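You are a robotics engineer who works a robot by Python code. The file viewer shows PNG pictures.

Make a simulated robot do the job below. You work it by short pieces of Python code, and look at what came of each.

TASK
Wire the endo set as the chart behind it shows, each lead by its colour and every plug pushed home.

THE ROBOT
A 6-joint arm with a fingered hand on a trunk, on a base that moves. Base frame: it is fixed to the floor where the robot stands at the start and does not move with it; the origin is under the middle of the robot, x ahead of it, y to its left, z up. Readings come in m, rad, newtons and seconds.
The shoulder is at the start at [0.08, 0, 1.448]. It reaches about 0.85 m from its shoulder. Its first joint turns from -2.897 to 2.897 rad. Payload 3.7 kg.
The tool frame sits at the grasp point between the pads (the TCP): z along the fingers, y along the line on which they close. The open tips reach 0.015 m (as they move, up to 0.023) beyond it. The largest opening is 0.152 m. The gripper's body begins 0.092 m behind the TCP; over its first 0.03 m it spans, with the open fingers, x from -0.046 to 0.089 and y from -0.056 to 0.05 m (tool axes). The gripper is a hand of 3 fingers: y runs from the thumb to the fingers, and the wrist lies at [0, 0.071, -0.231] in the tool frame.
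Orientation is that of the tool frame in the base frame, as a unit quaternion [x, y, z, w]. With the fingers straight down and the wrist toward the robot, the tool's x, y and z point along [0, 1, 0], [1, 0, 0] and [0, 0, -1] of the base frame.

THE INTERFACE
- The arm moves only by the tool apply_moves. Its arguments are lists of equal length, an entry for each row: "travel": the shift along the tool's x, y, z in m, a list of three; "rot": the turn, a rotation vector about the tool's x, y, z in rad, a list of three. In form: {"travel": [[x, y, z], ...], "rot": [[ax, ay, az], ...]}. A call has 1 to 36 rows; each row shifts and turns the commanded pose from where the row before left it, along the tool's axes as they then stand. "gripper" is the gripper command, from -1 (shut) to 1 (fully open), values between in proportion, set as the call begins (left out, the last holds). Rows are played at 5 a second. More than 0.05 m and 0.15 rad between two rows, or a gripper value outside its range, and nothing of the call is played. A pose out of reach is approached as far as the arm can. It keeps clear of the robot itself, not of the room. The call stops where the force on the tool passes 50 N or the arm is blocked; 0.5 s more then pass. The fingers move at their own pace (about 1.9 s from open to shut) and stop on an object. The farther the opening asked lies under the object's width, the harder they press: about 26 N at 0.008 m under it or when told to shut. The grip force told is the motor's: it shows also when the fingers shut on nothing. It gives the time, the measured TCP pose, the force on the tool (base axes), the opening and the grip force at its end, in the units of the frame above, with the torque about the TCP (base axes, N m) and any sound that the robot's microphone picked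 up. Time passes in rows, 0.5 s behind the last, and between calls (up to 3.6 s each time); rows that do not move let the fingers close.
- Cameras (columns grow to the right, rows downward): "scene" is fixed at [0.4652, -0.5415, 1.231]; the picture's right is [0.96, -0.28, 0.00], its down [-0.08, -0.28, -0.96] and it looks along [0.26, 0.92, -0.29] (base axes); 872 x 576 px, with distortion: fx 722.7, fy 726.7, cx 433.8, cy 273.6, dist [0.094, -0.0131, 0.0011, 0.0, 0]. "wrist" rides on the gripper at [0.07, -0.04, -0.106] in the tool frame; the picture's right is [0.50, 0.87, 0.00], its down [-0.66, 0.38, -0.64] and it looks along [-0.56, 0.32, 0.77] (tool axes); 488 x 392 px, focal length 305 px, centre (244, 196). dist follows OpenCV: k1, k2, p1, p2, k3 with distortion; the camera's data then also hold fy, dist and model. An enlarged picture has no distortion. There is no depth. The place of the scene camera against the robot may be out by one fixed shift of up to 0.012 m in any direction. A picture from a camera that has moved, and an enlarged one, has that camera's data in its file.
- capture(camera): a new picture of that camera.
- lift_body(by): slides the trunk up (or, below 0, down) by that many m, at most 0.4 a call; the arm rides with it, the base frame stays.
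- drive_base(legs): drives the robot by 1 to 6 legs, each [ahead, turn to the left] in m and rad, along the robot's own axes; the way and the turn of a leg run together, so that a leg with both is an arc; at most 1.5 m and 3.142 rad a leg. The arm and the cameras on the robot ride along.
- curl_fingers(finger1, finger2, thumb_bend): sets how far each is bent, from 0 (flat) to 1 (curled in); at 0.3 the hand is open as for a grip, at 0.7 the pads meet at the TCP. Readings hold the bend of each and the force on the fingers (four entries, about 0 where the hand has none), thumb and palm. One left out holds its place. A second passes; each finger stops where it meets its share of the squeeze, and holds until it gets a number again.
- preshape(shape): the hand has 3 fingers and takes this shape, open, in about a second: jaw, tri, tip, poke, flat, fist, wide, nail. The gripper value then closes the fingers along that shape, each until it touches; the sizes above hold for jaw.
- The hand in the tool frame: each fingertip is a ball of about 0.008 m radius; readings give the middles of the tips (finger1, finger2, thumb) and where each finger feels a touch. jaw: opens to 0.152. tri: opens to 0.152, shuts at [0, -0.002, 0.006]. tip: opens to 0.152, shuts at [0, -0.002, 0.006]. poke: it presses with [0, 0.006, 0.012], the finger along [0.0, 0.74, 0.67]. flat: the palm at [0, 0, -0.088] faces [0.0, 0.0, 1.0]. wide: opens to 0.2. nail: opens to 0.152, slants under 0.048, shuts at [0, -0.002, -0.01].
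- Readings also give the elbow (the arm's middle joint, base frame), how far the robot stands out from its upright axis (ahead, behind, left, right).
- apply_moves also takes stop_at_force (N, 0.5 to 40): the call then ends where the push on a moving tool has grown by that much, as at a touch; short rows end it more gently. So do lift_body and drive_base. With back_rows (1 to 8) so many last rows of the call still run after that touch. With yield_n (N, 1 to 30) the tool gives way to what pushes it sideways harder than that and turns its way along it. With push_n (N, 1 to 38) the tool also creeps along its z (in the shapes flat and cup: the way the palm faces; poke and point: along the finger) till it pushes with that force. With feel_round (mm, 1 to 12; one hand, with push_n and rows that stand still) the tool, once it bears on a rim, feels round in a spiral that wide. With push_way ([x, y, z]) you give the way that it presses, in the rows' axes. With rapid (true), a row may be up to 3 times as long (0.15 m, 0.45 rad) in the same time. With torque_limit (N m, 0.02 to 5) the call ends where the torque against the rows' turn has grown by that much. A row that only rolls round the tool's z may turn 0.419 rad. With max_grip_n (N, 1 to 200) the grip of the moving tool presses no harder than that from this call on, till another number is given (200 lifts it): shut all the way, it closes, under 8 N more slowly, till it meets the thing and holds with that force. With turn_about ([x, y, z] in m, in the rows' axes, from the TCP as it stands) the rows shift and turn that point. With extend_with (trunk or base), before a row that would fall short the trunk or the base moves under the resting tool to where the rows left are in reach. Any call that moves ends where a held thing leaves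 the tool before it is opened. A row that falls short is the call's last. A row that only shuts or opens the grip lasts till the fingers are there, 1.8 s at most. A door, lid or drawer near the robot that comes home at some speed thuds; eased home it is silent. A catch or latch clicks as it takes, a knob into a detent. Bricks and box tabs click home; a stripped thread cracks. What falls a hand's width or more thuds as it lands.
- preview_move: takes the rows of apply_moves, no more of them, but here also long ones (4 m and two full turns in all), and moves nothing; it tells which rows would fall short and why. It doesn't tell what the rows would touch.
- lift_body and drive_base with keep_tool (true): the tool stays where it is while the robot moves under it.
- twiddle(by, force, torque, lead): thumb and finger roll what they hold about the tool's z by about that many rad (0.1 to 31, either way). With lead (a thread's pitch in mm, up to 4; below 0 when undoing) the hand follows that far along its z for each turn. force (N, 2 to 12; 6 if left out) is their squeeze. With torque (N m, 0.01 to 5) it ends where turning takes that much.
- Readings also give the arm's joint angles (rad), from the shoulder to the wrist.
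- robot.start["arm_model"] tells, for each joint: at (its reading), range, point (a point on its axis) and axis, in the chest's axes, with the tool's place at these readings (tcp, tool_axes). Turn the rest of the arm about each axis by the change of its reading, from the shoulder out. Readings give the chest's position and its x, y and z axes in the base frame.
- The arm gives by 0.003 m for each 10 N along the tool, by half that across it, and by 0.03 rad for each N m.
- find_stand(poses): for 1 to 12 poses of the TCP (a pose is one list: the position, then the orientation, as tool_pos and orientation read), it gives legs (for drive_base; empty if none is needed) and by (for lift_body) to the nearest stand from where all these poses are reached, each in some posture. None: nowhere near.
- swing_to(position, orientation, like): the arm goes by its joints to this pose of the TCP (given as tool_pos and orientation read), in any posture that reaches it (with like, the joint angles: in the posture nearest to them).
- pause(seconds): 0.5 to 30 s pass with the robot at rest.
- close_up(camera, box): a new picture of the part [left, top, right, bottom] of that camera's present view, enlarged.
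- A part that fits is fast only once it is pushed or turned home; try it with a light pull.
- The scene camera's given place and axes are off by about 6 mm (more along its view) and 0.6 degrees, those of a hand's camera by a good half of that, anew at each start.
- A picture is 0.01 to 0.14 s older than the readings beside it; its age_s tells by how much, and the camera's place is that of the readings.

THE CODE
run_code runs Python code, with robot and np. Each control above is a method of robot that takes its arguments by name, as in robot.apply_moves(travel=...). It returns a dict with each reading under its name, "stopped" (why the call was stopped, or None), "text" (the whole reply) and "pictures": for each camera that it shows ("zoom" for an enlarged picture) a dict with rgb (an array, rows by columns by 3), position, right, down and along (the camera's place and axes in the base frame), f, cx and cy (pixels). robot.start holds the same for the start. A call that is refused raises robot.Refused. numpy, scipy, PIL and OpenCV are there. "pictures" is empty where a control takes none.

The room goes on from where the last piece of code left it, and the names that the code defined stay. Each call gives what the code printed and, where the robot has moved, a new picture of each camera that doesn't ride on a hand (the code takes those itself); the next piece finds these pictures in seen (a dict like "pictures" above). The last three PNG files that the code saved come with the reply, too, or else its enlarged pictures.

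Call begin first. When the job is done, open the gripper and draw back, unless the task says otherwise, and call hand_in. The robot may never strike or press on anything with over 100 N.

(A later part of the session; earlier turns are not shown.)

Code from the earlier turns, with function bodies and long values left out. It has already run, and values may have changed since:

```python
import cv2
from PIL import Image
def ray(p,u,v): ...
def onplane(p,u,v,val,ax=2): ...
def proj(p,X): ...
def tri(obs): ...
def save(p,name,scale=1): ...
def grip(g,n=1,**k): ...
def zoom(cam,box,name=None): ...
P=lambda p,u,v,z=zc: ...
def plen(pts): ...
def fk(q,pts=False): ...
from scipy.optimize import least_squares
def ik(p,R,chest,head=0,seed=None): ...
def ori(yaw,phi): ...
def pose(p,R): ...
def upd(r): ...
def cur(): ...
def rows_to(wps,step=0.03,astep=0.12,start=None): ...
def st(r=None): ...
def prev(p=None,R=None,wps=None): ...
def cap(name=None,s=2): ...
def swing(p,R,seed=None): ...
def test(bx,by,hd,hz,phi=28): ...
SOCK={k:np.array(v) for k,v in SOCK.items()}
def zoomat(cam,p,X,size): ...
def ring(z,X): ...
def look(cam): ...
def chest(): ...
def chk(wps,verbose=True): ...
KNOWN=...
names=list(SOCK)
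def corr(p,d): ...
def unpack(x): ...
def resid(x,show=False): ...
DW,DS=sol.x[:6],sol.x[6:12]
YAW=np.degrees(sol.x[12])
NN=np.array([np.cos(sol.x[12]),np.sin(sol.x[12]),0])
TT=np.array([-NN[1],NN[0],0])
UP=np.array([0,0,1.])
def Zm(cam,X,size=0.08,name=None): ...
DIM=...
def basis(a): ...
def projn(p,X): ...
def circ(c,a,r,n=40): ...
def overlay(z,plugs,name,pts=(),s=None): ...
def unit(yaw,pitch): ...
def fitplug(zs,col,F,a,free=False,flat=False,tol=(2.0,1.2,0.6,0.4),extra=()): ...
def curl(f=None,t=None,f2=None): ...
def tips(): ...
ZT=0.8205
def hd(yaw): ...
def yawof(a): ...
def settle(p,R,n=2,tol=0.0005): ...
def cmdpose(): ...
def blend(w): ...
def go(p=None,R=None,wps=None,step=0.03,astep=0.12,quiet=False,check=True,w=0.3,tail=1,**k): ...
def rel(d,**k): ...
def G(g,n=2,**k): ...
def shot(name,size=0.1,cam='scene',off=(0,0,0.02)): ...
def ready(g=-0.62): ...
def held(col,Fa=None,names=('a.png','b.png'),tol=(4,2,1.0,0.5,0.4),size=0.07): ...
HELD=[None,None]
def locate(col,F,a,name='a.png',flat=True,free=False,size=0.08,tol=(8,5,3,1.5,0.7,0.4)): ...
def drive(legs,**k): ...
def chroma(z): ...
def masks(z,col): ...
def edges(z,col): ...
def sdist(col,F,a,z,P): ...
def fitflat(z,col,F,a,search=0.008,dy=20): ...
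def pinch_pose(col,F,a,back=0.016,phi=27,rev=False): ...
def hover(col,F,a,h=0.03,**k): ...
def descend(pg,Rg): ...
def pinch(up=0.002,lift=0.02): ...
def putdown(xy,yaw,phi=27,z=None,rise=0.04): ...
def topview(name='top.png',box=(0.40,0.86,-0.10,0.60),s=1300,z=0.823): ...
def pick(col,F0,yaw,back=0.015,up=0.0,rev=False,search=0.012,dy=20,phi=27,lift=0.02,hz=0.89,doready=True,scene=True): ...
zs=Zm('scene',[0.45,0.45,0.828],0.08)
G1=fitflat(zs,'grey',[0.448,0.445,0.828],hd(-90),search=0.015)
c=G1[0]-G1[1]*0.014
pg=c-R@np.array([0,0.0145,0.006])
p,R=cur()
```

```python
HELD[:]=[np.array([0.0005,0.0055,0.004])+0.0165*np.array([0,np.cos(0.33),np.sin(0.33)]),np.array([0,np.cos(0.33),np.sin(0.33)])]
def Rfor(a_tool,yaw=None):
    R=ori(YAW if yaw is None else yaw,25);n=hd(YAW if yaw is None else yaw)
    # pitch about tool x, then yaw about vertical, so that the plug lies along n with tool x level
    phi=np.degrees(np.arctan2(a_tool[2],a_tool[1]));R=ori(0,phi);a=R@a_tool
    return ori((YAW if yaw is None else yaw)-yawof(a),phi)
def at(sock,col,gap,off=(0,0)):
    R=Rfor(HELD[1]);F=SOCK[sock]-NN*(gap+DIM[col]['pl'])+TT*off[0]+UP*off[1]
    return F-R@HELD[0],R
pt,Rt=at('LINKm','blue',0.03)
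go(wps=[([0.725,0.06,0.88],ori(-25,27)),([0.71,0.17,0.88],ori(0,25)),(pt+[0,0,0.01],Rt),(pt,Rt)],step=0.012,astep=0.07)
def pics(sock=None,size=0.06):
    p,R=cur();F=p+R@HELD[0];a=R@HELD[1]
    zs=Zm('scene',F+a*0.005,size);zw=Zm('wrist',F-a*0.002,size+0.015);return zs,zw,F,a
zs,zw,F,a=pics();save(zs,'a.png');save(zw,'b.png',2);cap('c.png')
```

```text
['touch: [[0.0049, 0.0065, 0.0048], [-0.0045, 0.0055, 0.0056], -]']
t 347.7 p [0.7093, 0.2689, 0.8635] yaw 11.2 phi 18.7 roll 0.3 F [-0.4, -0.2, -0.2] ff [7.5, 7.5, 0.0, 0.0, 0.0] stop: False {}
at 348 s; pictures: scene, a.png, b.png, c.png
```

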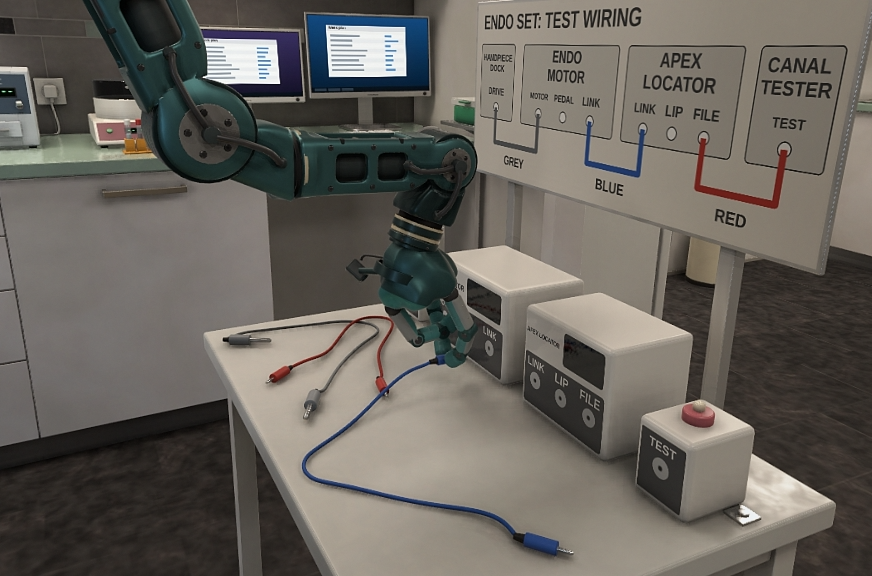

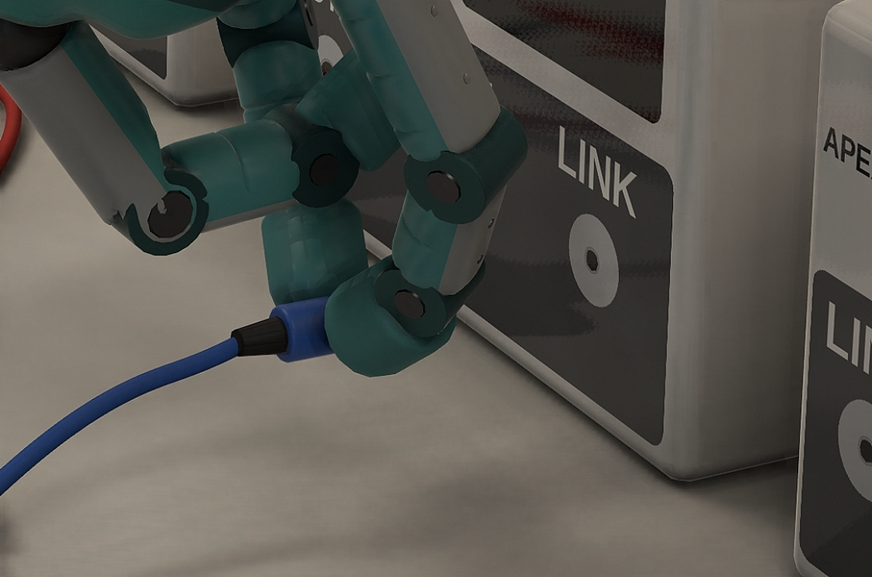

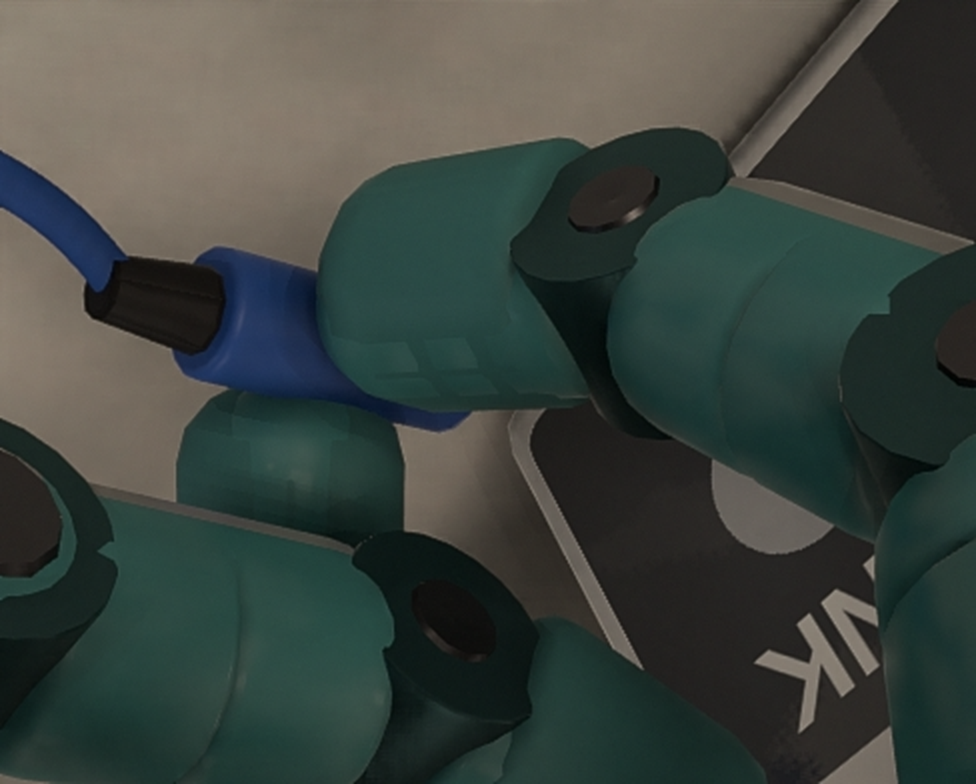

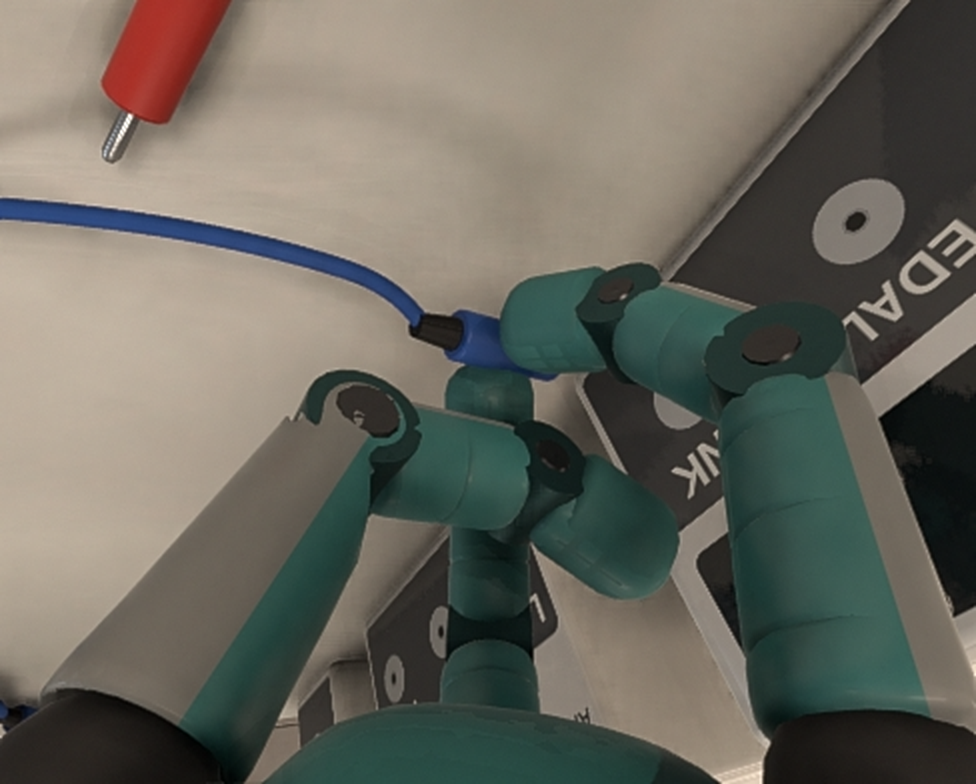

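```python
from scipy.ndimage import map_coordinates
def classes(z,col):
    im=cv2.GaussianBlur(np.asarray(z['rgb']).astype(np.float32),(0,0),0.8);m,teal=masks(z,col)
    return im,m,teal,(im.sum(2)<150)&~teal
def sideobs(z,col,F,a,parts,win=1.2,C=None):
    D=DIM[col];im,m,teal,dark=C or classes(z,col);H,W=m.shape;out=[]
    S=[]
    if 'p' in parts: S+=[('p',s,D['pr']) for s in np.arange(0.002,D['pl']-0.003,0.0005)]
    if 'b' in parts: S+=[('b',s,D['R']+0.0001) for s in np.arange(-D['L']+0.001,-0.001,0.0005)]
    if 't' in parts: S+=[('t',-D['L']-s,0.0037-0.11*s) for s in np.arange(0.003,0.008,0.0005)]
    g=lambda M,q: 0<=q[0]<W-1 and 0<=q[1]<H-1 and M[int(q[1]),int(q[0])]
    for part,s,r in S:
        c=F+a*s;v=c-z['position'];u=np.cross(a,v);u/=np.linalg.norm(u)
        c2,c3=projn(z,np.array([c,c+a*0.001]));t=(c3-c2)/np.linalg.norm(c3-c2)
        for sg in(1,-1):
            e,e1=projn(z,np.array([c+sg*u*r,c+sg*u*(r+0.001)]));n=np.array([-t[1],t[0]]);n*=np.sign(n@(e1-e));k=n@(e1-e)
            w_=min(win,r*1000*0.6);d=np.arange(-w_,w_+1e-6,0.04);Q=e+np.outer(d*k,n)
            if Q.min()<3 or Q[:,0].max()>W-4 or Q[:,1].max()>H-4: continue
            prof=np.array([map_coordinates(im[...,ch],[Q[:,1]-.5,Q[:,0]-.5],order=1) for ch in range(3)])
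            gr=np.linalg.norm(np.gradient(prof,axis=1),axis=0);gr=np.convolve(gr,np.ones(5)/5,'same')
            if part=='p':
                ok=np.where(gr>0.45*gr.max())[0];i=ok[-1]
                while i>0 and gr[i-1]>gr[i]: i-=1
            else: i=gr.argmax()
            if i<2 or i>len(d)-3 or gr[i]/0.04/k<2.0: continue
            q=Q[i];qi=q-n*k*0.7;qo=q+n*k*0.7
            if g(teal,qo) or g(teal,qi): continue
            if part=='b' and (not g(m,qi) or g(m,qo)): continue
            if part=='t' and (not g(dark,qi) or g(dark,qo)): continue
            out.append((part,s,r,sg,q))
    return out
def sideres(z,F,a,obs):
    if not obs: return np.zeros(0)
    s=np.array([o[1] for o in obs]);r=np.array([o[2] for o in obs]);sg=np.array([o[3] for o in obs]);q=np.array([o[4] for o in obs])
    d=np.outer((q[:,0]-z['cx'])/z['f'],z['right'])+np.outer((q[:,1]-z['cy'])/z['f'],z['down'])+z['along']
    n=np.cross(a,d);n/=np.linalg.norm(n,axis=1)[:,None]
    return (-(n@(F-z['position']))-sg*r)*1000
def view(cam,parts,size=0.06):
    p,R=cur();F=p+R@HELD[0];a=R@HELD[1]
    return dict(z=Zm(cam,F-a*0.008,size if cam=='scene' else size+0.015),p=p,R=R,parts=parts,cam=cam)
def fitheld(col,V,wins=(2.0,1.0,0.6)):
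    F0,a0=HELD[0].copy(),HELD[1].copy();u=np.array([1.,0,0]);u-=a0*(u@a0);u/=np.linalg.norm(u);v=np.cross(a0,u)
    def mod(x,i):
        a=a0+u*x[2]+v*x[3];a/=np.linalg.norm(a);F=F0+u*x[0]+v*x[1];w=V[i]
        if i is None: return F,a
        Fw=w['p']+w['R']@F;aw=w['R']@a;n=np.cross(aw,Fw-w['z']['position']);n/=np.linalg.norm(n)
        return Fw+n*x[4+i],aw
    x=np.zeros(4+len(V))
    for i,w in enumerate(V): w.setdefault('C',classes(w['z'],col));x[4+i]=w.get('off',0)
    for win in wins:
        for i,w in enumerate(V): w['obs']=sideobs(w['z'],col,*mod(x,i),w['parts'],win,w['C'])
        f=lambda x:np.concatenate([sideres(w['z'],*mod(x,i),w['obs']) for i,w in enumerate(V)]+[x[4:]/np.array([0.001 if w['cam']=='scene' else 0.0005 for w in V])*0.15,x[2:4]*0.5])
        o=least_squares(f,x,x_scale=[1e-3,1e-3,.02,.02]+[1e-3]*len(V),loss='cauchy',f_scale=0.2);x=o.x
    for i,w in enumerate(V):
        w['Fa']=mod(x,i);w['off']=x[4+i];e=sideres(w['z'],*w['Fa'],w['obs']);print(w['cam'],'n',{k:sum(o[0]==k for o in w['obs']) for k in 'pbt'},'med|e| %.2f'%np.median(np.abs(e)),'off %.1f'%(x[4+i]*1e3))
    a=a0+u*x[2]+v*x[3];HELD[:]=[F0+u*x[0]+v*x[1],a/np.linalg.norm(a)]
    print('HELD',HELD,'phi %.1f dyaw %.1f'%(np.degrees(np.arctan2(HELD[1][2],HELD[1][1])),np.degrees(np.arcsin(HELD[1][0]))))
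def show(col,w,name,pts=()):
    overlay(w['z'],[(col,*w['Fa'])],name,pts);im=np.array(Image.open(name));s=im.shape[1]/w['z']['rgb'].shape[1]
    for o in w['obs']: cv2.circle(im,tuple(int(round(c)) for c in o[4]*s-.5),1,(255,0,255),-1)
    Image.fromarray(im).save(name)
go([0.675,0.24,0.875],ori(-25,22),step=0.012,astep=0.07);V=[view('scene','pbt'),view('wrist','bt')]
go([0.675,0.24,0.875],ori(-70,22),step=0.012,astep=0.07);V+=[view('scene','pb')]
fitheld('blue',V)
for w_,n in zip(V,'abc'): show('blue',w_,n+'.png')
```

```text
['touch: [[0.0053, 0.0062, 0.0049], [-0.0047, 0.0057, 0.0045], -]']
t 350.1 p [0.6742, 0.2397, 0.8742] yaw -25.0 phi 21.8 roll -0.2 F [0.8, -0.5, 0.3] ff [7.3, 7.6, 0.1, 0.1, 0.0] stop: False {}
['touch: [[0.0047, 0.0065, 0.0058], [-0.0053, 0.0065, 0.0066], -]']
t 352.9 p [0.6755, 0.2414, 0.8741] yaw -70.0 phi 22.4 roll 0.0 F [0.0, -0.9, 0.6] ff [7.4, 7.6, 0.0, 0.0, 0.0] stop: False {}
scene n {'p': 19, 'b': 6, 't': 9} med|e| 0.05 off -4.6
wrist n {'p': 0, 'b': 24, 't': 5} med|e| 0.05 off 0.1
scene n {'p': 22, 'b': 6, 't': 0} med|e| 0.19 off -5.2
HELD [array([0.0032, 0.0221, 0.0065]), array([0.0432, 0.9479, 0.3157])] phi 18.4 dyaw 2.5
at 353 s; pictures: scene, a.png, b.png, c.png
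```

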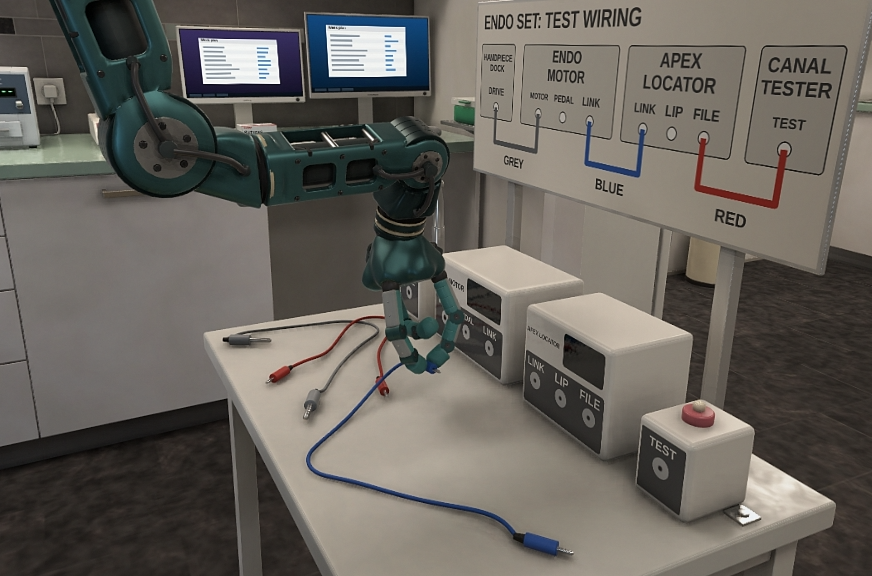

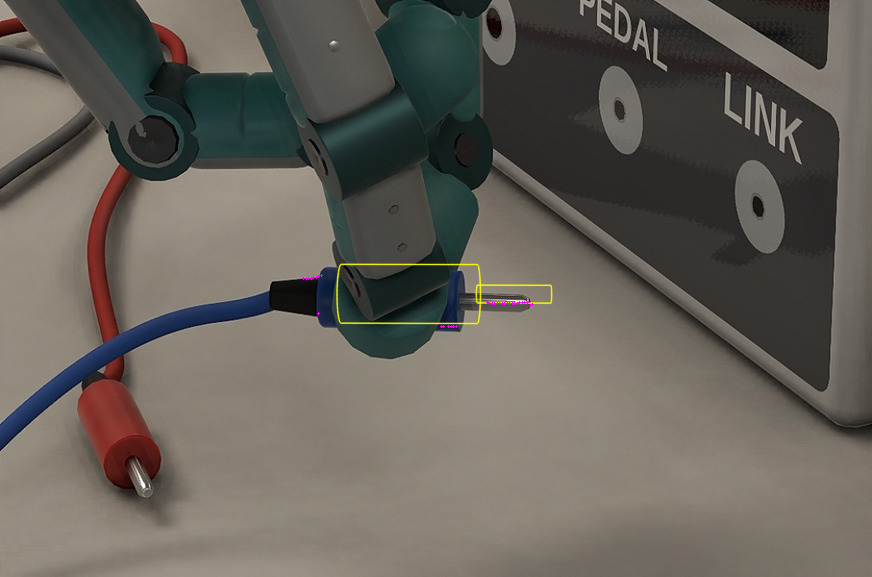

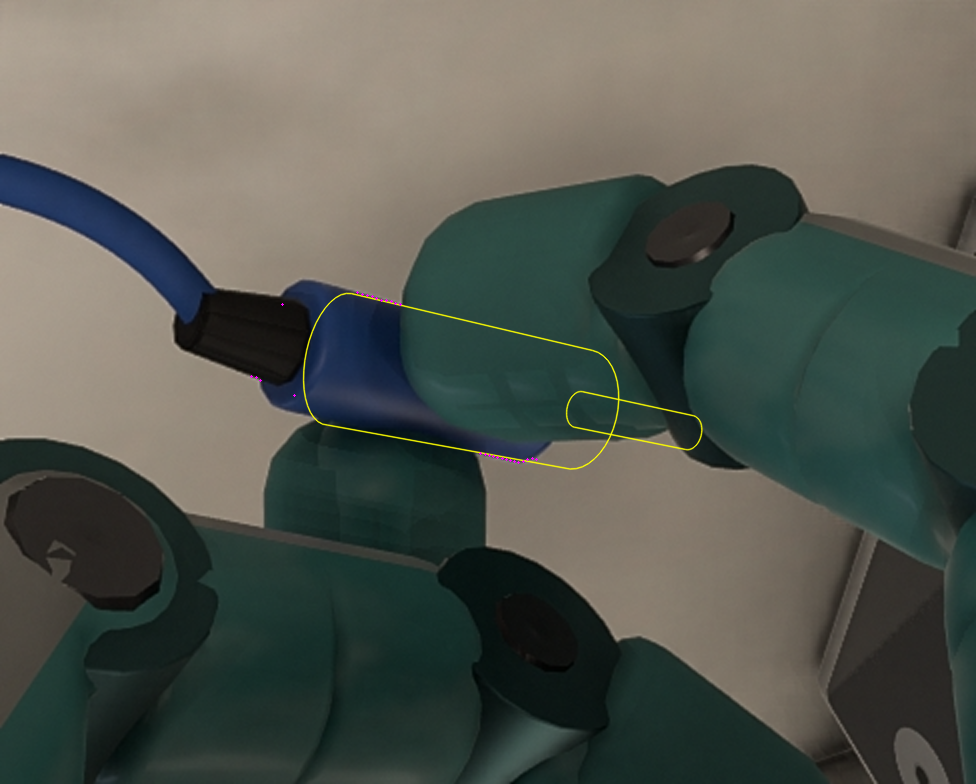

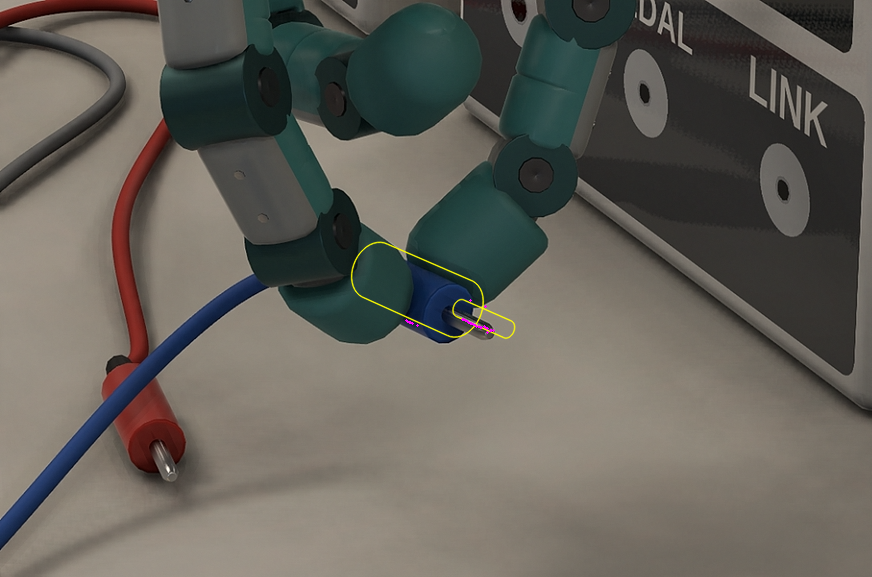

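```python
def seed(col,V,pts):
    D=DIM[col];S={'tip':D['pl'],'end':-D['L']-0.0105,'front':0.0,'rear':-D['L']}
    def f(x):
        a=np.array([x[3],1,x[4]]);a/=np.linalg.norm(a);out=[]
        for i,k,u,v in pts:
            w=V[i];X=w['p']+w['R']@(x[:3]+a*S[k]);s=2 if w['cam']=='wrist' else 1
            if w['cam']=='scene': X=X+x[5:8]
            sc=w['z']['f']/((X-w['z']['position'])@w['z']['along']);out+=list((projn(w['z'],X)[0]-np.array([u,v])/s)/sc*1000)
        return np.r_[out,x[5:8]*300,x[3]*2]
    o=least_squares(f,np.r_[HELD[0],0,0.35,0,0,0],x_scale=[1e-3]*3+[.02,.02]+[1e-3]*3);x=o.x;a=np.array([x[3],1,x[4]])
    HELD[:]=[x[:3],a/np.linalg.norm(a)];print('seed',HELD,'scene off',x[5:8],'res',np.round(o.fun,1))
    for w in V:
        w['off']=0
        if w['cam']=='scene':
            Fw=w['p']+w['R']@HELD[0];n=np.cross(w['R']@HELD[1],Fw-w['z']['position']);w['off']=x[5:8]@n/np.linalg.norm(n)
seed('blue',V,[(0,'tip',533,303),(0,'end',271,296),(1,'end',192,320),(2,'tip',490,333)])
fitheld('blue',V,wins=(1.2,0.8,0.5))
for w_,n in zip(V,'abc'): show('blue',w_,n+'.png')
```

```text
seed [array([-0.    ,  0.0191,  0.0103]), array([0.0135, 0.9437, 0.3304])] scene off [-0.0016  0.0002 -0.0004] res [-0.   0.1  0.1 -0.  -0.1 -0.   0.  -0.1 -0.5  0.1 -0.1  0. ]
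scene n {'p': 40, 'b': 12, 't': 20} med|e| 0.09 off -1.8
wrist n {'p': 0, 'b': 31, 't': 20} med|e| 0.08 off 0.1
scene n {'p': 39, 'b': 19, 't': 0} med|e| 0.03 off -2.6
HELD [array([0.0001, 0.0195, 0.0091]), array([0.0041, 0.9474, 0.32  ])] phi 18.7 dyaw 0.2
at 353 s; pictures: a.png, b.png, c.png
```

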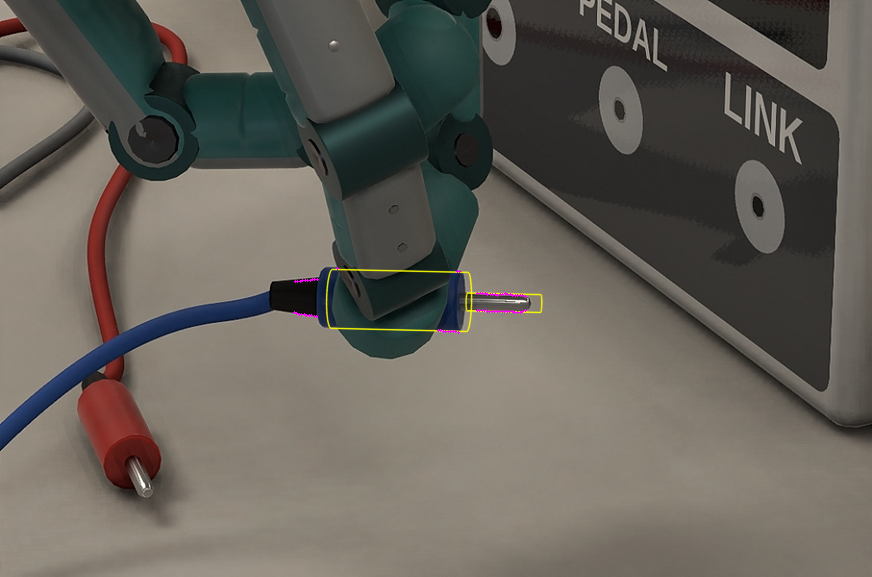

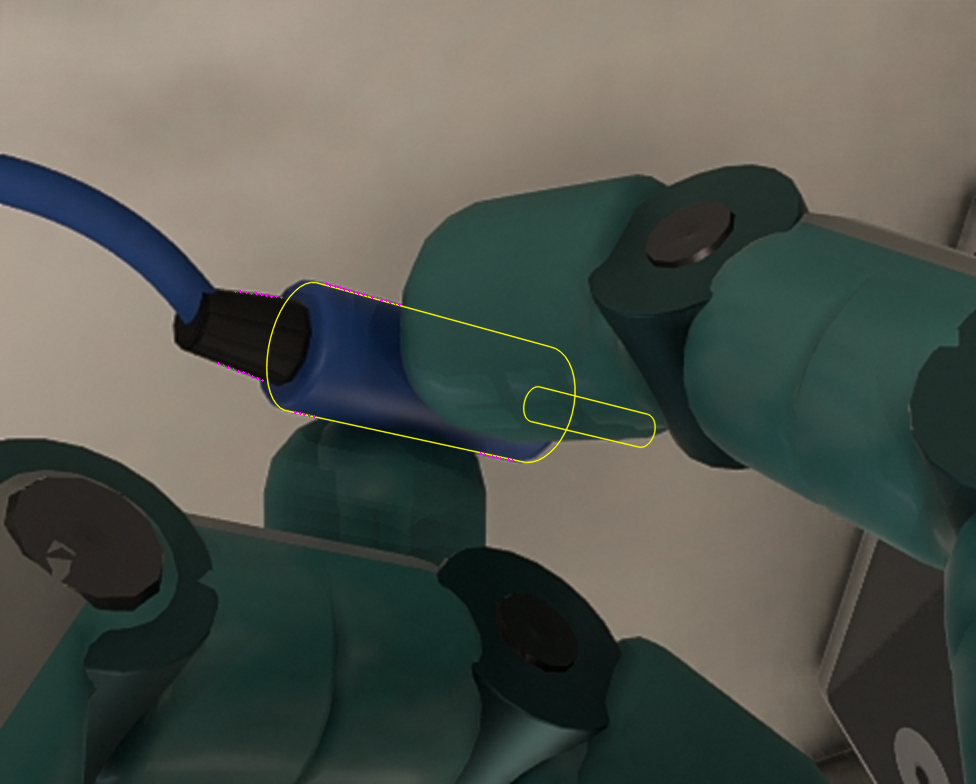

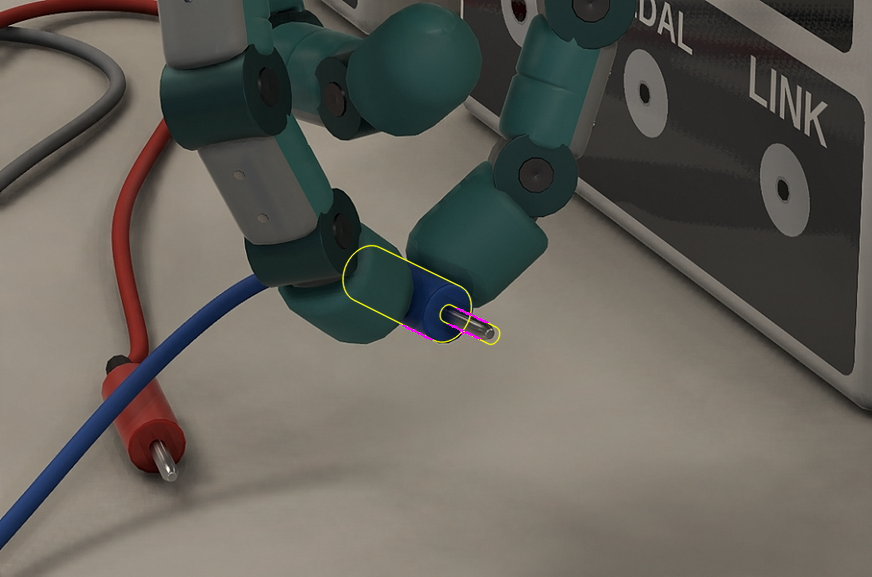

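```python
def ringedges(p,keys,win=1.5):
    g=cv2.GaussianBlur(np.asarray(p['rgb']).astype(np.float32),(0,0),0.7);L=g.mean(2);teal=masks(p,'blue')[1];H,W=L.shape;out=[]
    for k in keys:
        X=SOCK[k]
        if (X-p['position'])@p['along']<0.03: continue
        for t in np.linspace(0,2*np.pi,48,endpoint=False):
            e=TT*np.cos(t)+UP*np.sin(t);d=np.arange(-win-0.8,win+0.81,0.05)
            Q=projn(p,X+np.outer(RR+d/1000,e))
            if Q.min()<2 or Q[:,0].max()>W-3 or Q[:,1].max()>H-3: continue
            if teal[Q[:,1].astype(int),Q[:,0].astype(int)].any(): continue
            pr=map_coordinates(L,[Q[:,1]-.5,Q[:,0]-.5],order=1);hi,lo=pr[:8].mean(),pr[-8:].mean()
            if hi<lo*1.5 or hi-lo<25 or pr[:12].std()>8 or pr[-12:].std()>8: continue
            i=np.argmax(pr<(hi+lo)/2)
            if i<14 or i>len(d)-14: continue
            f=(pr[i-1]-(hi+lo)/2)/(pr[i-1]-pr[i]);out.append((k,Q[i-1]+f*(Q[i]-Q[i-1])))
    return out
RR=0.0098
def ringres(p,E):
    q=np.array([e[1] for e in E]);X=np.array([SOCK[e[0]] for e in E])
    d=np.outer((q[:,0]-p['cx'])/p['f'],p['right'])+np.outer((q[:,1]-p['cy'])/p['f'],p['down'])+p['along']
    Y=p['position']+d*(((X-p['position'])@NN)/(d@NN))[:,None];return np.linalg.norm(Y-X,axis=1)
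def wristfix(keys,verbose=True):
    base=corr(robot.capture(camera='wrist')['pictures']['wrist'],DW);H,W=base['rgb'].shape[:2];Zs=[]
    for k in keys:
        if (SOCK[k]-base['position'])@base['along']<0.03: continue
        u,v=projn(base,SOCK[k])[0]
        if 0<u<W and 0<v<H: Zs.append((k,corr(zoomat('wrist',base,SOCK[k],0.04),DW)))
    x=np.zeros(7)
    for win in (2.5,1.2):
        Es=[(z,ringedges(corr(z,x[:6]),[k],win)) for k,z in Zs];Es=[(z,E) for z,E in Es if len(E)>=5]
        if not Es: print('no rings');return np.zeros(6)
        f=lambda x:np.concatenate([(ringres(corr(z,x[:6]),E)-RR-x[6])*1000 for z,E in Es]+[x[:3]/0.001*0.15,x[3:6]/0.003*0.15,[x[6]/0.0001*0.15]])
        o=least_squares(f,x,x_scale=1e-3,loss='soft_l1',f_scale=0.15);x=o.x
    if verbose: print('wristfix',[(E[0][0],len(E)) for z,E in Es],x,'med %.2f'%np.median(np.abs(o.fun)))
    return x[:6]
def nearkeys(sock):
    i=names.index(sock);return names[max(0,i-1):i+4]
def miss(sock,col,sparts='bt',nm=('a.png','b.png')):
    p,R=cur();a=R@HELD[1];F=p+R@HELD[0]
    dw=wristfix(nearkeys(sock));ws=view('scene',sparts);ww=view('wrist','bt'+('p' if col=='grey' and 0 else ''))
    z0=ww['z'];ww['z']=corr(z0,dw)
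    Rc0=np.c_[z0['right'],z0['down'],z0['along']];Rc1=np.c_[ww['z']['right'],ww['z']['down'],ww['z']['along']]
    F=ww['z']['position']+Rc1@Rc0.T@(F-z0['position']);a=Rc1@Rc0.T@a
    W2=[ws,ww];x=np.zeros(4)
    for w in W2: w['C']=classes(w['z'],col)
    def mod(x):
        a2=a+TT*x[2]+UP*x[3];a2/=np.linalg.norm(a2);return F-a*0.025+TT*x[0]+UP*x[1]+a2*0.025,a2
    for win in (2.5,1.5,0.8,0.5):
        for w in W2: w['obs']=sideobs(w['z'],col,*mod(x),w['parts'],win,w['C'])
        o=least_squares(lambda x:np.concatenate([sideres(w['z'],*mod(x),w['obs']) for w in W2]+[x[2:]/0.008*0.15,x[:2]*20]),x,x_scale=[1e-3,1e-3,.02,.02],loss='soft_l1',f_scale=0.15);x=o.x
    F2,a2=mod(x);T=F2+a2*DIM[col]['pl'];d=T-SOCK[sock]
    for w,n in zip(W2,nm):
        w['Fa']=(F2,a2);show(col,w,n,[SOCK[sock]])
    print('n',[len(w['obs']) for w in W2],'x',x,'| tip: gap %.1f left %.2f up %.2f mm; yaw err %.1f pitch %.1f'%(-d@NN*1e3,d@TT*1e3,d@UP*1e3,np.degrees(np.arcsin(a2@TT)),np.degrees(np.arcsin(a2[2]))))
    return d,a2
pt,Rt=at('LINKm','blue',0.03)
go(wps=[([0.685,0.25,0.872],ori(0,20)),(pt,Rt)],step=0.012,astep=0.07,quiet=True)
pt,Rt=at('LINKm','blue',0.006);go(pt,Rt,step=0.004,stop_at_force=3)
d,a2=miss('LINKm','blue')
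```

```text
['touch: [[0.005, 0.0055, 0.0056], [-0.005, 0.0069, 0.0057], -]']
t 359.1 p [0.7328, 0.2752, 0.8646] yaw 10.9 phi 18.9 roll 0.1 F [1.1, 0.9, -0.8] ff [7.6, 7.7, 0.0, 0.0, 0.0] stop: False {}
wristfix [('PEDAL', 48), ('LINKm', 21), ('LINKa', 30), ('LIP', 48), ('FILE', 48)] [-0.001  -0.0002 -0.0002 -0.0014 -0.0013  0.001   0.0003] med 0.02
n [38, 48] x [-0.0016 -0.0024 -0.0148  0.0331] | tip: gap 7.0 left -0.74 up 0.11 mm; yaw err -0.8 pitch 2.2
at 359 s; pictures: scene, a.png, b.png
```

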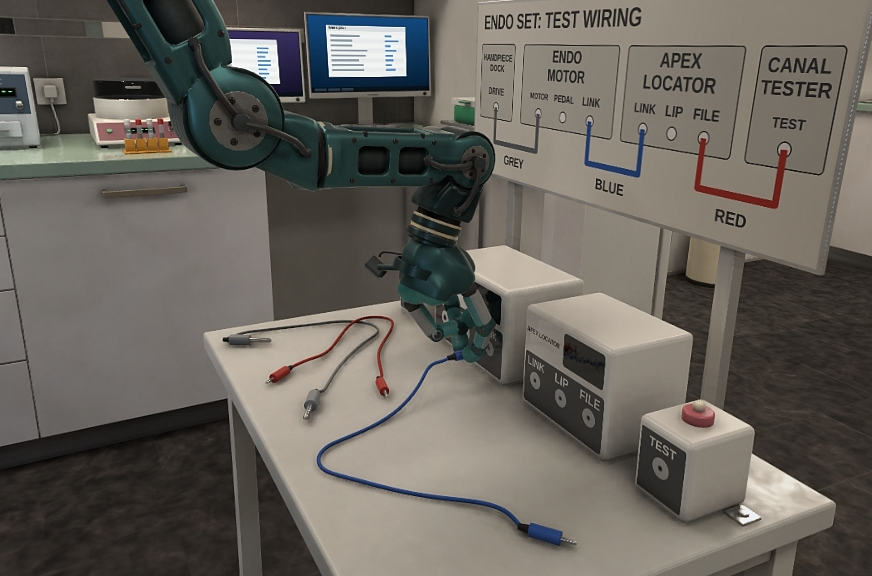

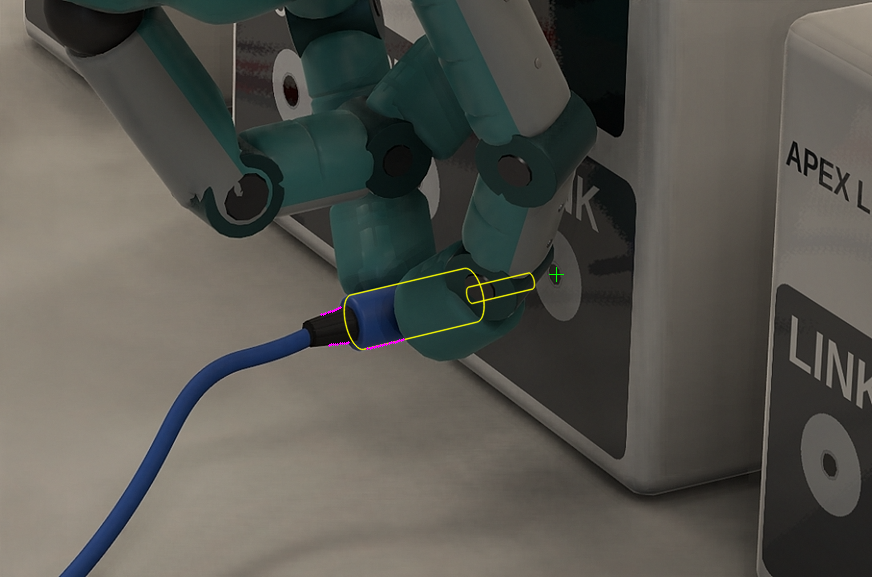

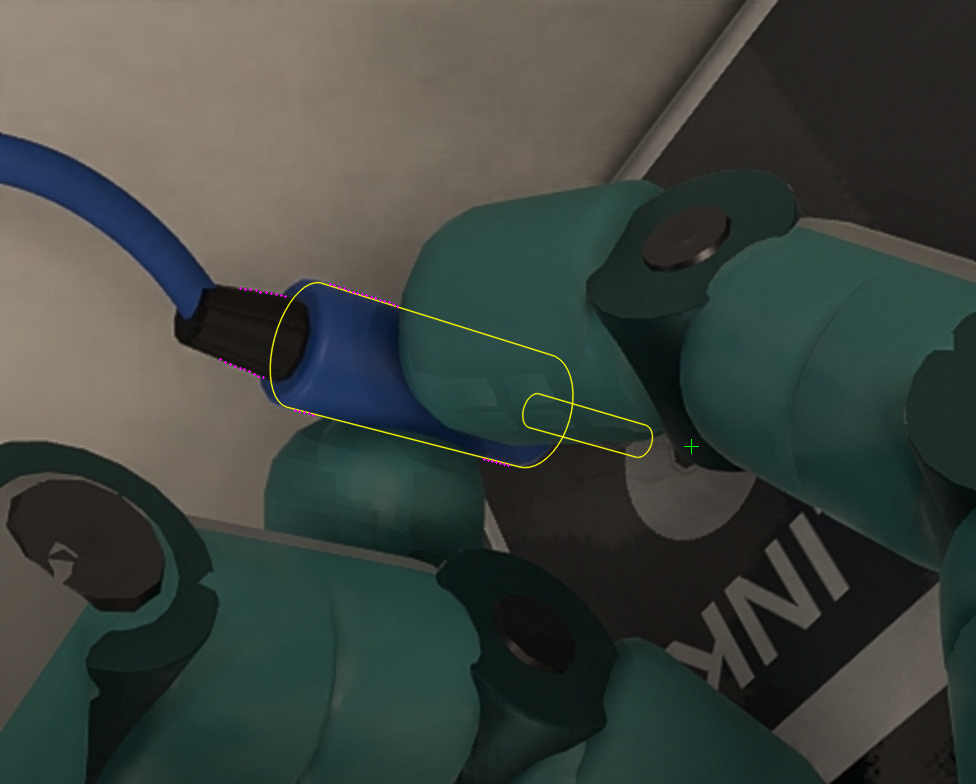

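```python
def mv(f=0,l=0,u=0,**k):
    k.setdefault('w',0.0);k.setdefault('step',0.001);k.setdefault('quiet',True)
    r=rel(NN*f/1e3+TT*l/1e3+UP*u/1e3,**k);Fm=np.array(r.get('mean force',r['force']));p,R=cur()
    print('pos n,t,z %.1f %.1f %.1f'%(p@NN*1e3,p@TT*1e3,p[2]*1e3),'F n,t,z %.1f %.1f %.1f'%(Fm@NN,Fm@TT,Fm[2]),'ff',r['finger forces'][:3],[l_ for l_ in r['text'].split('\n') if l_.split(':')[0] not in KNOWN and not l_.startswith('stopped')]);return r
def tipgap(sock,col):
    p,R=cur();return (SOCK[sock]-(p+R@(HELD[0]+HELD[1]*DIM[col]['pl'])))@NN*1e3
mv(4,0.7,0)
d,a2=miss('LINKm','blue')
mv(0,-d@TT*1e3,-d@UP*1e3) if np.hypot(d@TT,d@UP)>0.0005 else None
r=mv(9,0,0,stop_at_force=3,tail=2);print('gap',tipgap('LINKm','blue'))
d,a2=miss('LINKm','blue')
```

```text
pos n,t,z 774.5 130.1 863.4 F n,t,z 0.4 -0.3 0.3 ff [7.4, 7.8, 0.0] ['touch: [[0.0054, 0.0053, 0.0052], [-0.0052, 0.0059, 0.0069], -]']
wristfix [('PEDAL', 48), ('LINKm', 23), ('LINKa', 43), ('LIP', 48), ('FILE', 48)] [-0.0006  0.0007 -0.0001  0.0007  0.0011  0.0002  0.0003] med 0.02
n [39, 50] x [-0.0003 -0.0029 -0.0139  0.0355] | tip: gap 3.7 left 0.11 up -1.01 mm; yaw err -0.6 pitch 2.3
pos n,t,z 775.8 129.1 863.7 F n,t,z -0.3 0.3 0.8 ff [7.5, 7.6, 0.0] ['touch: [[0.0048, 0.0054, 0.0066], [-0.0046, 0.0059, 0.0056], -]']
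pos n,t,z 782.8 130.7 864.1 F n,t,z -1.7 -0.0 -0.3 ff [7.9, 8.4, 0.0] ['touch: [[0.0053, 0.006, 0.0057], [-0.0052, 0.0062, 0.0065], -]']
gap -5.049399668550411
wristfix [('PEDAL', 48), ('LINKm', 14), ('LINKa', 48), ('LIP', 48), ('FILE', 48)] [-0.001   0.0003  0.     -0.0014  0.0003  0.0017  0.0003] med 0.02
n [35, 50] x [-0.0007 -0.0026 -0.0086  0.0527] | tip: gap -4.4 left 0.17 up 0.41 mm; yaw err -0.5 pitch 3.3
at 364 s; pictures: scene, a.png, b.png
```

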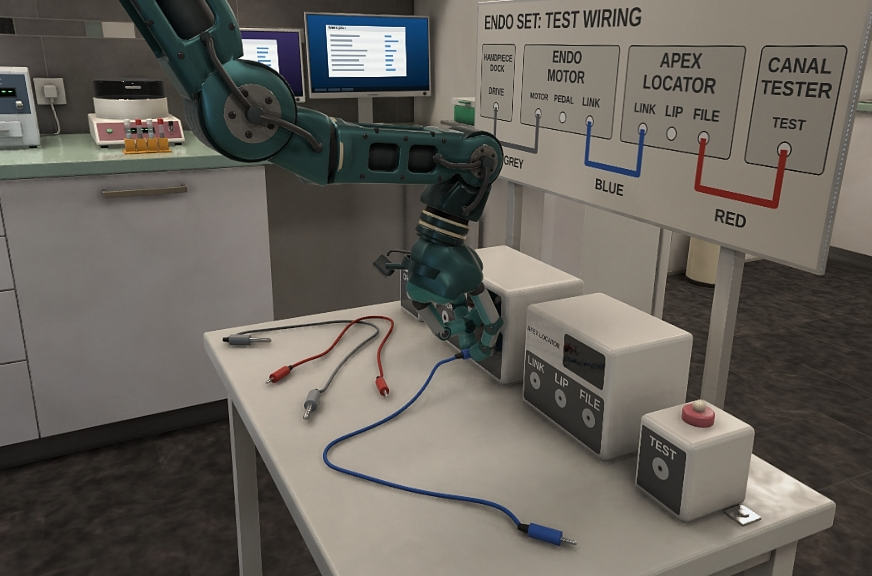

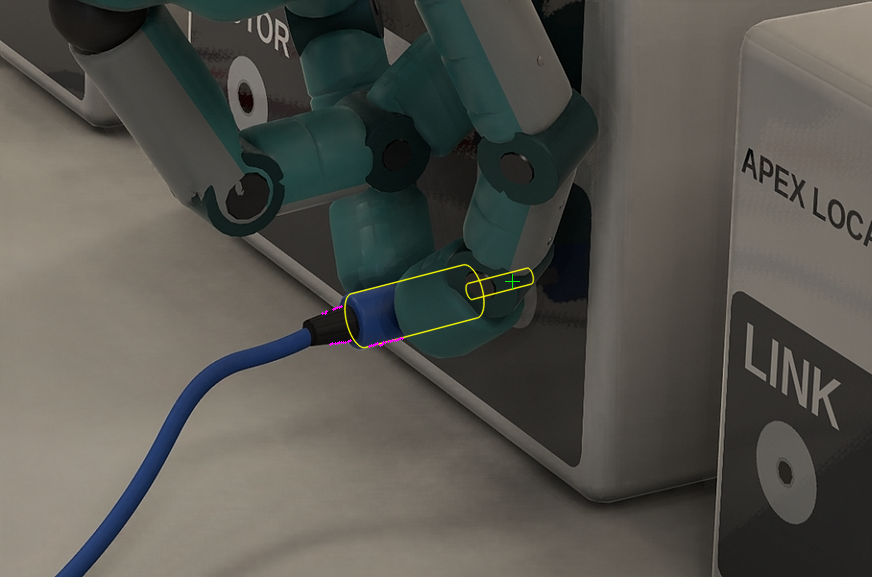

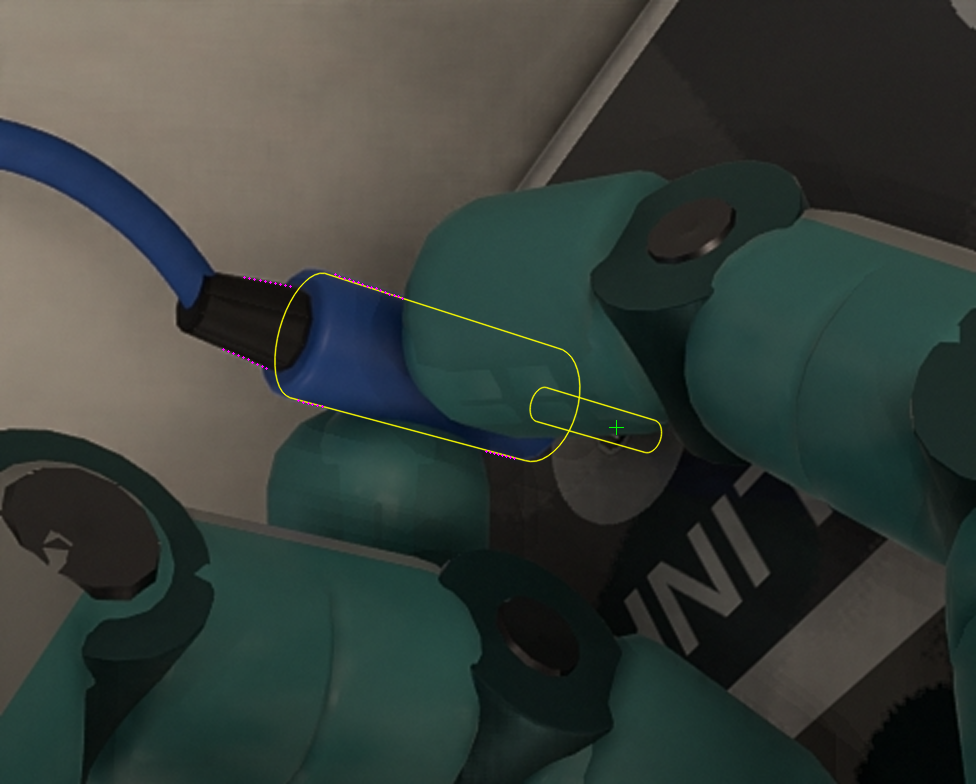

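```python
for i in range(5):
    r=mv(2.5,0,0.5 if i<2 else 0,stop_at_force=8,tail=2);print('  gap %.1f'%tipgap('LINKm','blue'),r['fingertips'])
    if r['bad'] or np.array(r.get('mean force',r['force']))@NN<-10: break
d,a2=miss('LINKm','blue');print(r['text'])
```

```text
pos n,t,z 784.0 130.2 865.3 F n,t,z -3.2 -0.2 -0.1 ff [8.8, 9.2, 0.0] ['touch: [[0.0063, 0.0058, 0.0061], [-0.0048, 0.0061, 0.0071], -]']
  gap -6.3 [[0.0099, 0.0055, 0.0009], [-0.0091, 0.0058, 0.0013], [0.0005, 0.0299, -0.041]]
pos n,t,z 787.3 131.2 865.8 F n,t,z -2.9 -0.3 -0.6 ff [8.6, 9.3, 0.1] ['touch: [[0.005, 0.0057, 0.0056], [-0.0046, 0.0065, 0.0068], -]']
  gap -9.5 [[0.0099, 0.0055, 0.0009], [-0.0091, 0.0058, 0.0013], [0.001, 0.0288, -0.0411]]
pos n,t,z 787.7 128.5 863.9 F n,t,z -4.5 0.8 0.1 ff [9.5, 9.0, 0.0] ['touch: [[0.006, 0.0074, 0.0068], [-0.0058, 0.0063, 0.0072], -]']
  gap -9.9 [[0.0099, 0.0055, 0.0009], [-0.0091, 0.0058, 0.0013], [0.001, 0.0288, -0.0411]]
pos n,t,z 790.9 129.7 864.3 F n,t,z -8.3 0.2 1.2 ff [11.1, 10.6, 0.0] ['touch: [[0.0058, 0.0074, 0.0069], [-0.0051, 0.0066, 0.0073], [0.0018, 0.0394, -0.0377]]']
  gap -13.1 [[0.0099, 0.0055, 0.0009], [-0.0091, 0.0058, 0.0013], [0.0003, 0.0299, -0.0403]]
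pos n,t,z 790.6 128.8 865.8 F n,t,z -9.1 -0.1 3.1 ff [13.0, 13.3, 0.0] ['touch: [[0.006, 0.0063, 0.0074], [-0.005, 0.0056, 0.0078], -]']
  gap -12.8 [[0.0095, 0.006, 0.0027], [-0.01, 0.006, 0.0025], [0.0002, 0.0272, -0.0441]]
wristfix [('PEDAL', 48), ('LINKm', 7), ('LINKa', 48), ('LIP', 48), ('FILE', 38)] [-0.0006 -0.0008 -0.0002  0.0007  0.0001  0.0012  0.0003] med 0.02
n [27, 41] x [-0.0007 -0.0036  0.0052  0.0705] | tip: gap -12.0 left 0.18 up 0.62 mm; yaw err 0.4 pitch 3.6
time_s: 369.5
tool_pos: [0.7516, 0.277, 0.8658]
orientation: [0.629, 0.761, 0.122, 0.101]
force: [-10.3, -1.5, 3.8]
mean force: [-8.92, -1.85, 3.14]
wrist_torque: [0.04, 0.06, 0.03]
grip_width: 0.0366
grasp_force: 12.5
shape: fingers
bend: [0.7, 0.7, 1.0]
finger forces: [13.0, 13.3, 0.0, 0.0, 0.1, 0.0]
fingertips: [[0.0095, 0.006, 0.0027], [-0.01, 0.006, 0.0025], [0.0002, 0.0272, -0.0441]]
touch: [[0.006, 0.0063, 0.0074], [-0.005, 0.0056, 0.0078], -]
joint angles: [-0.021, 0.396, 0.0, 1.051, 0.01, -1.829, 0.03]
elbow: [0.5008, 0.2209, 1.1733]
joints allow a turn about the tool's z of: [2.793, -2.967]
trunk travel left (down, up): [-0.835, 0.005]
robot x, y, heading: [0.261, 0.1708, 0.198]
stands out: [0.545, 0.268, 0.304, 0.304]
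chest position: [0.2579, 0.1696, 1.4745]
chest axes: [[0.9804, 0.1968, 0.0021], [-0.1968, 0.9804, 0.0], [-0.002, -0.0004, 1.0]]
at 370 s; pictures: scene, a.png, b.png
```

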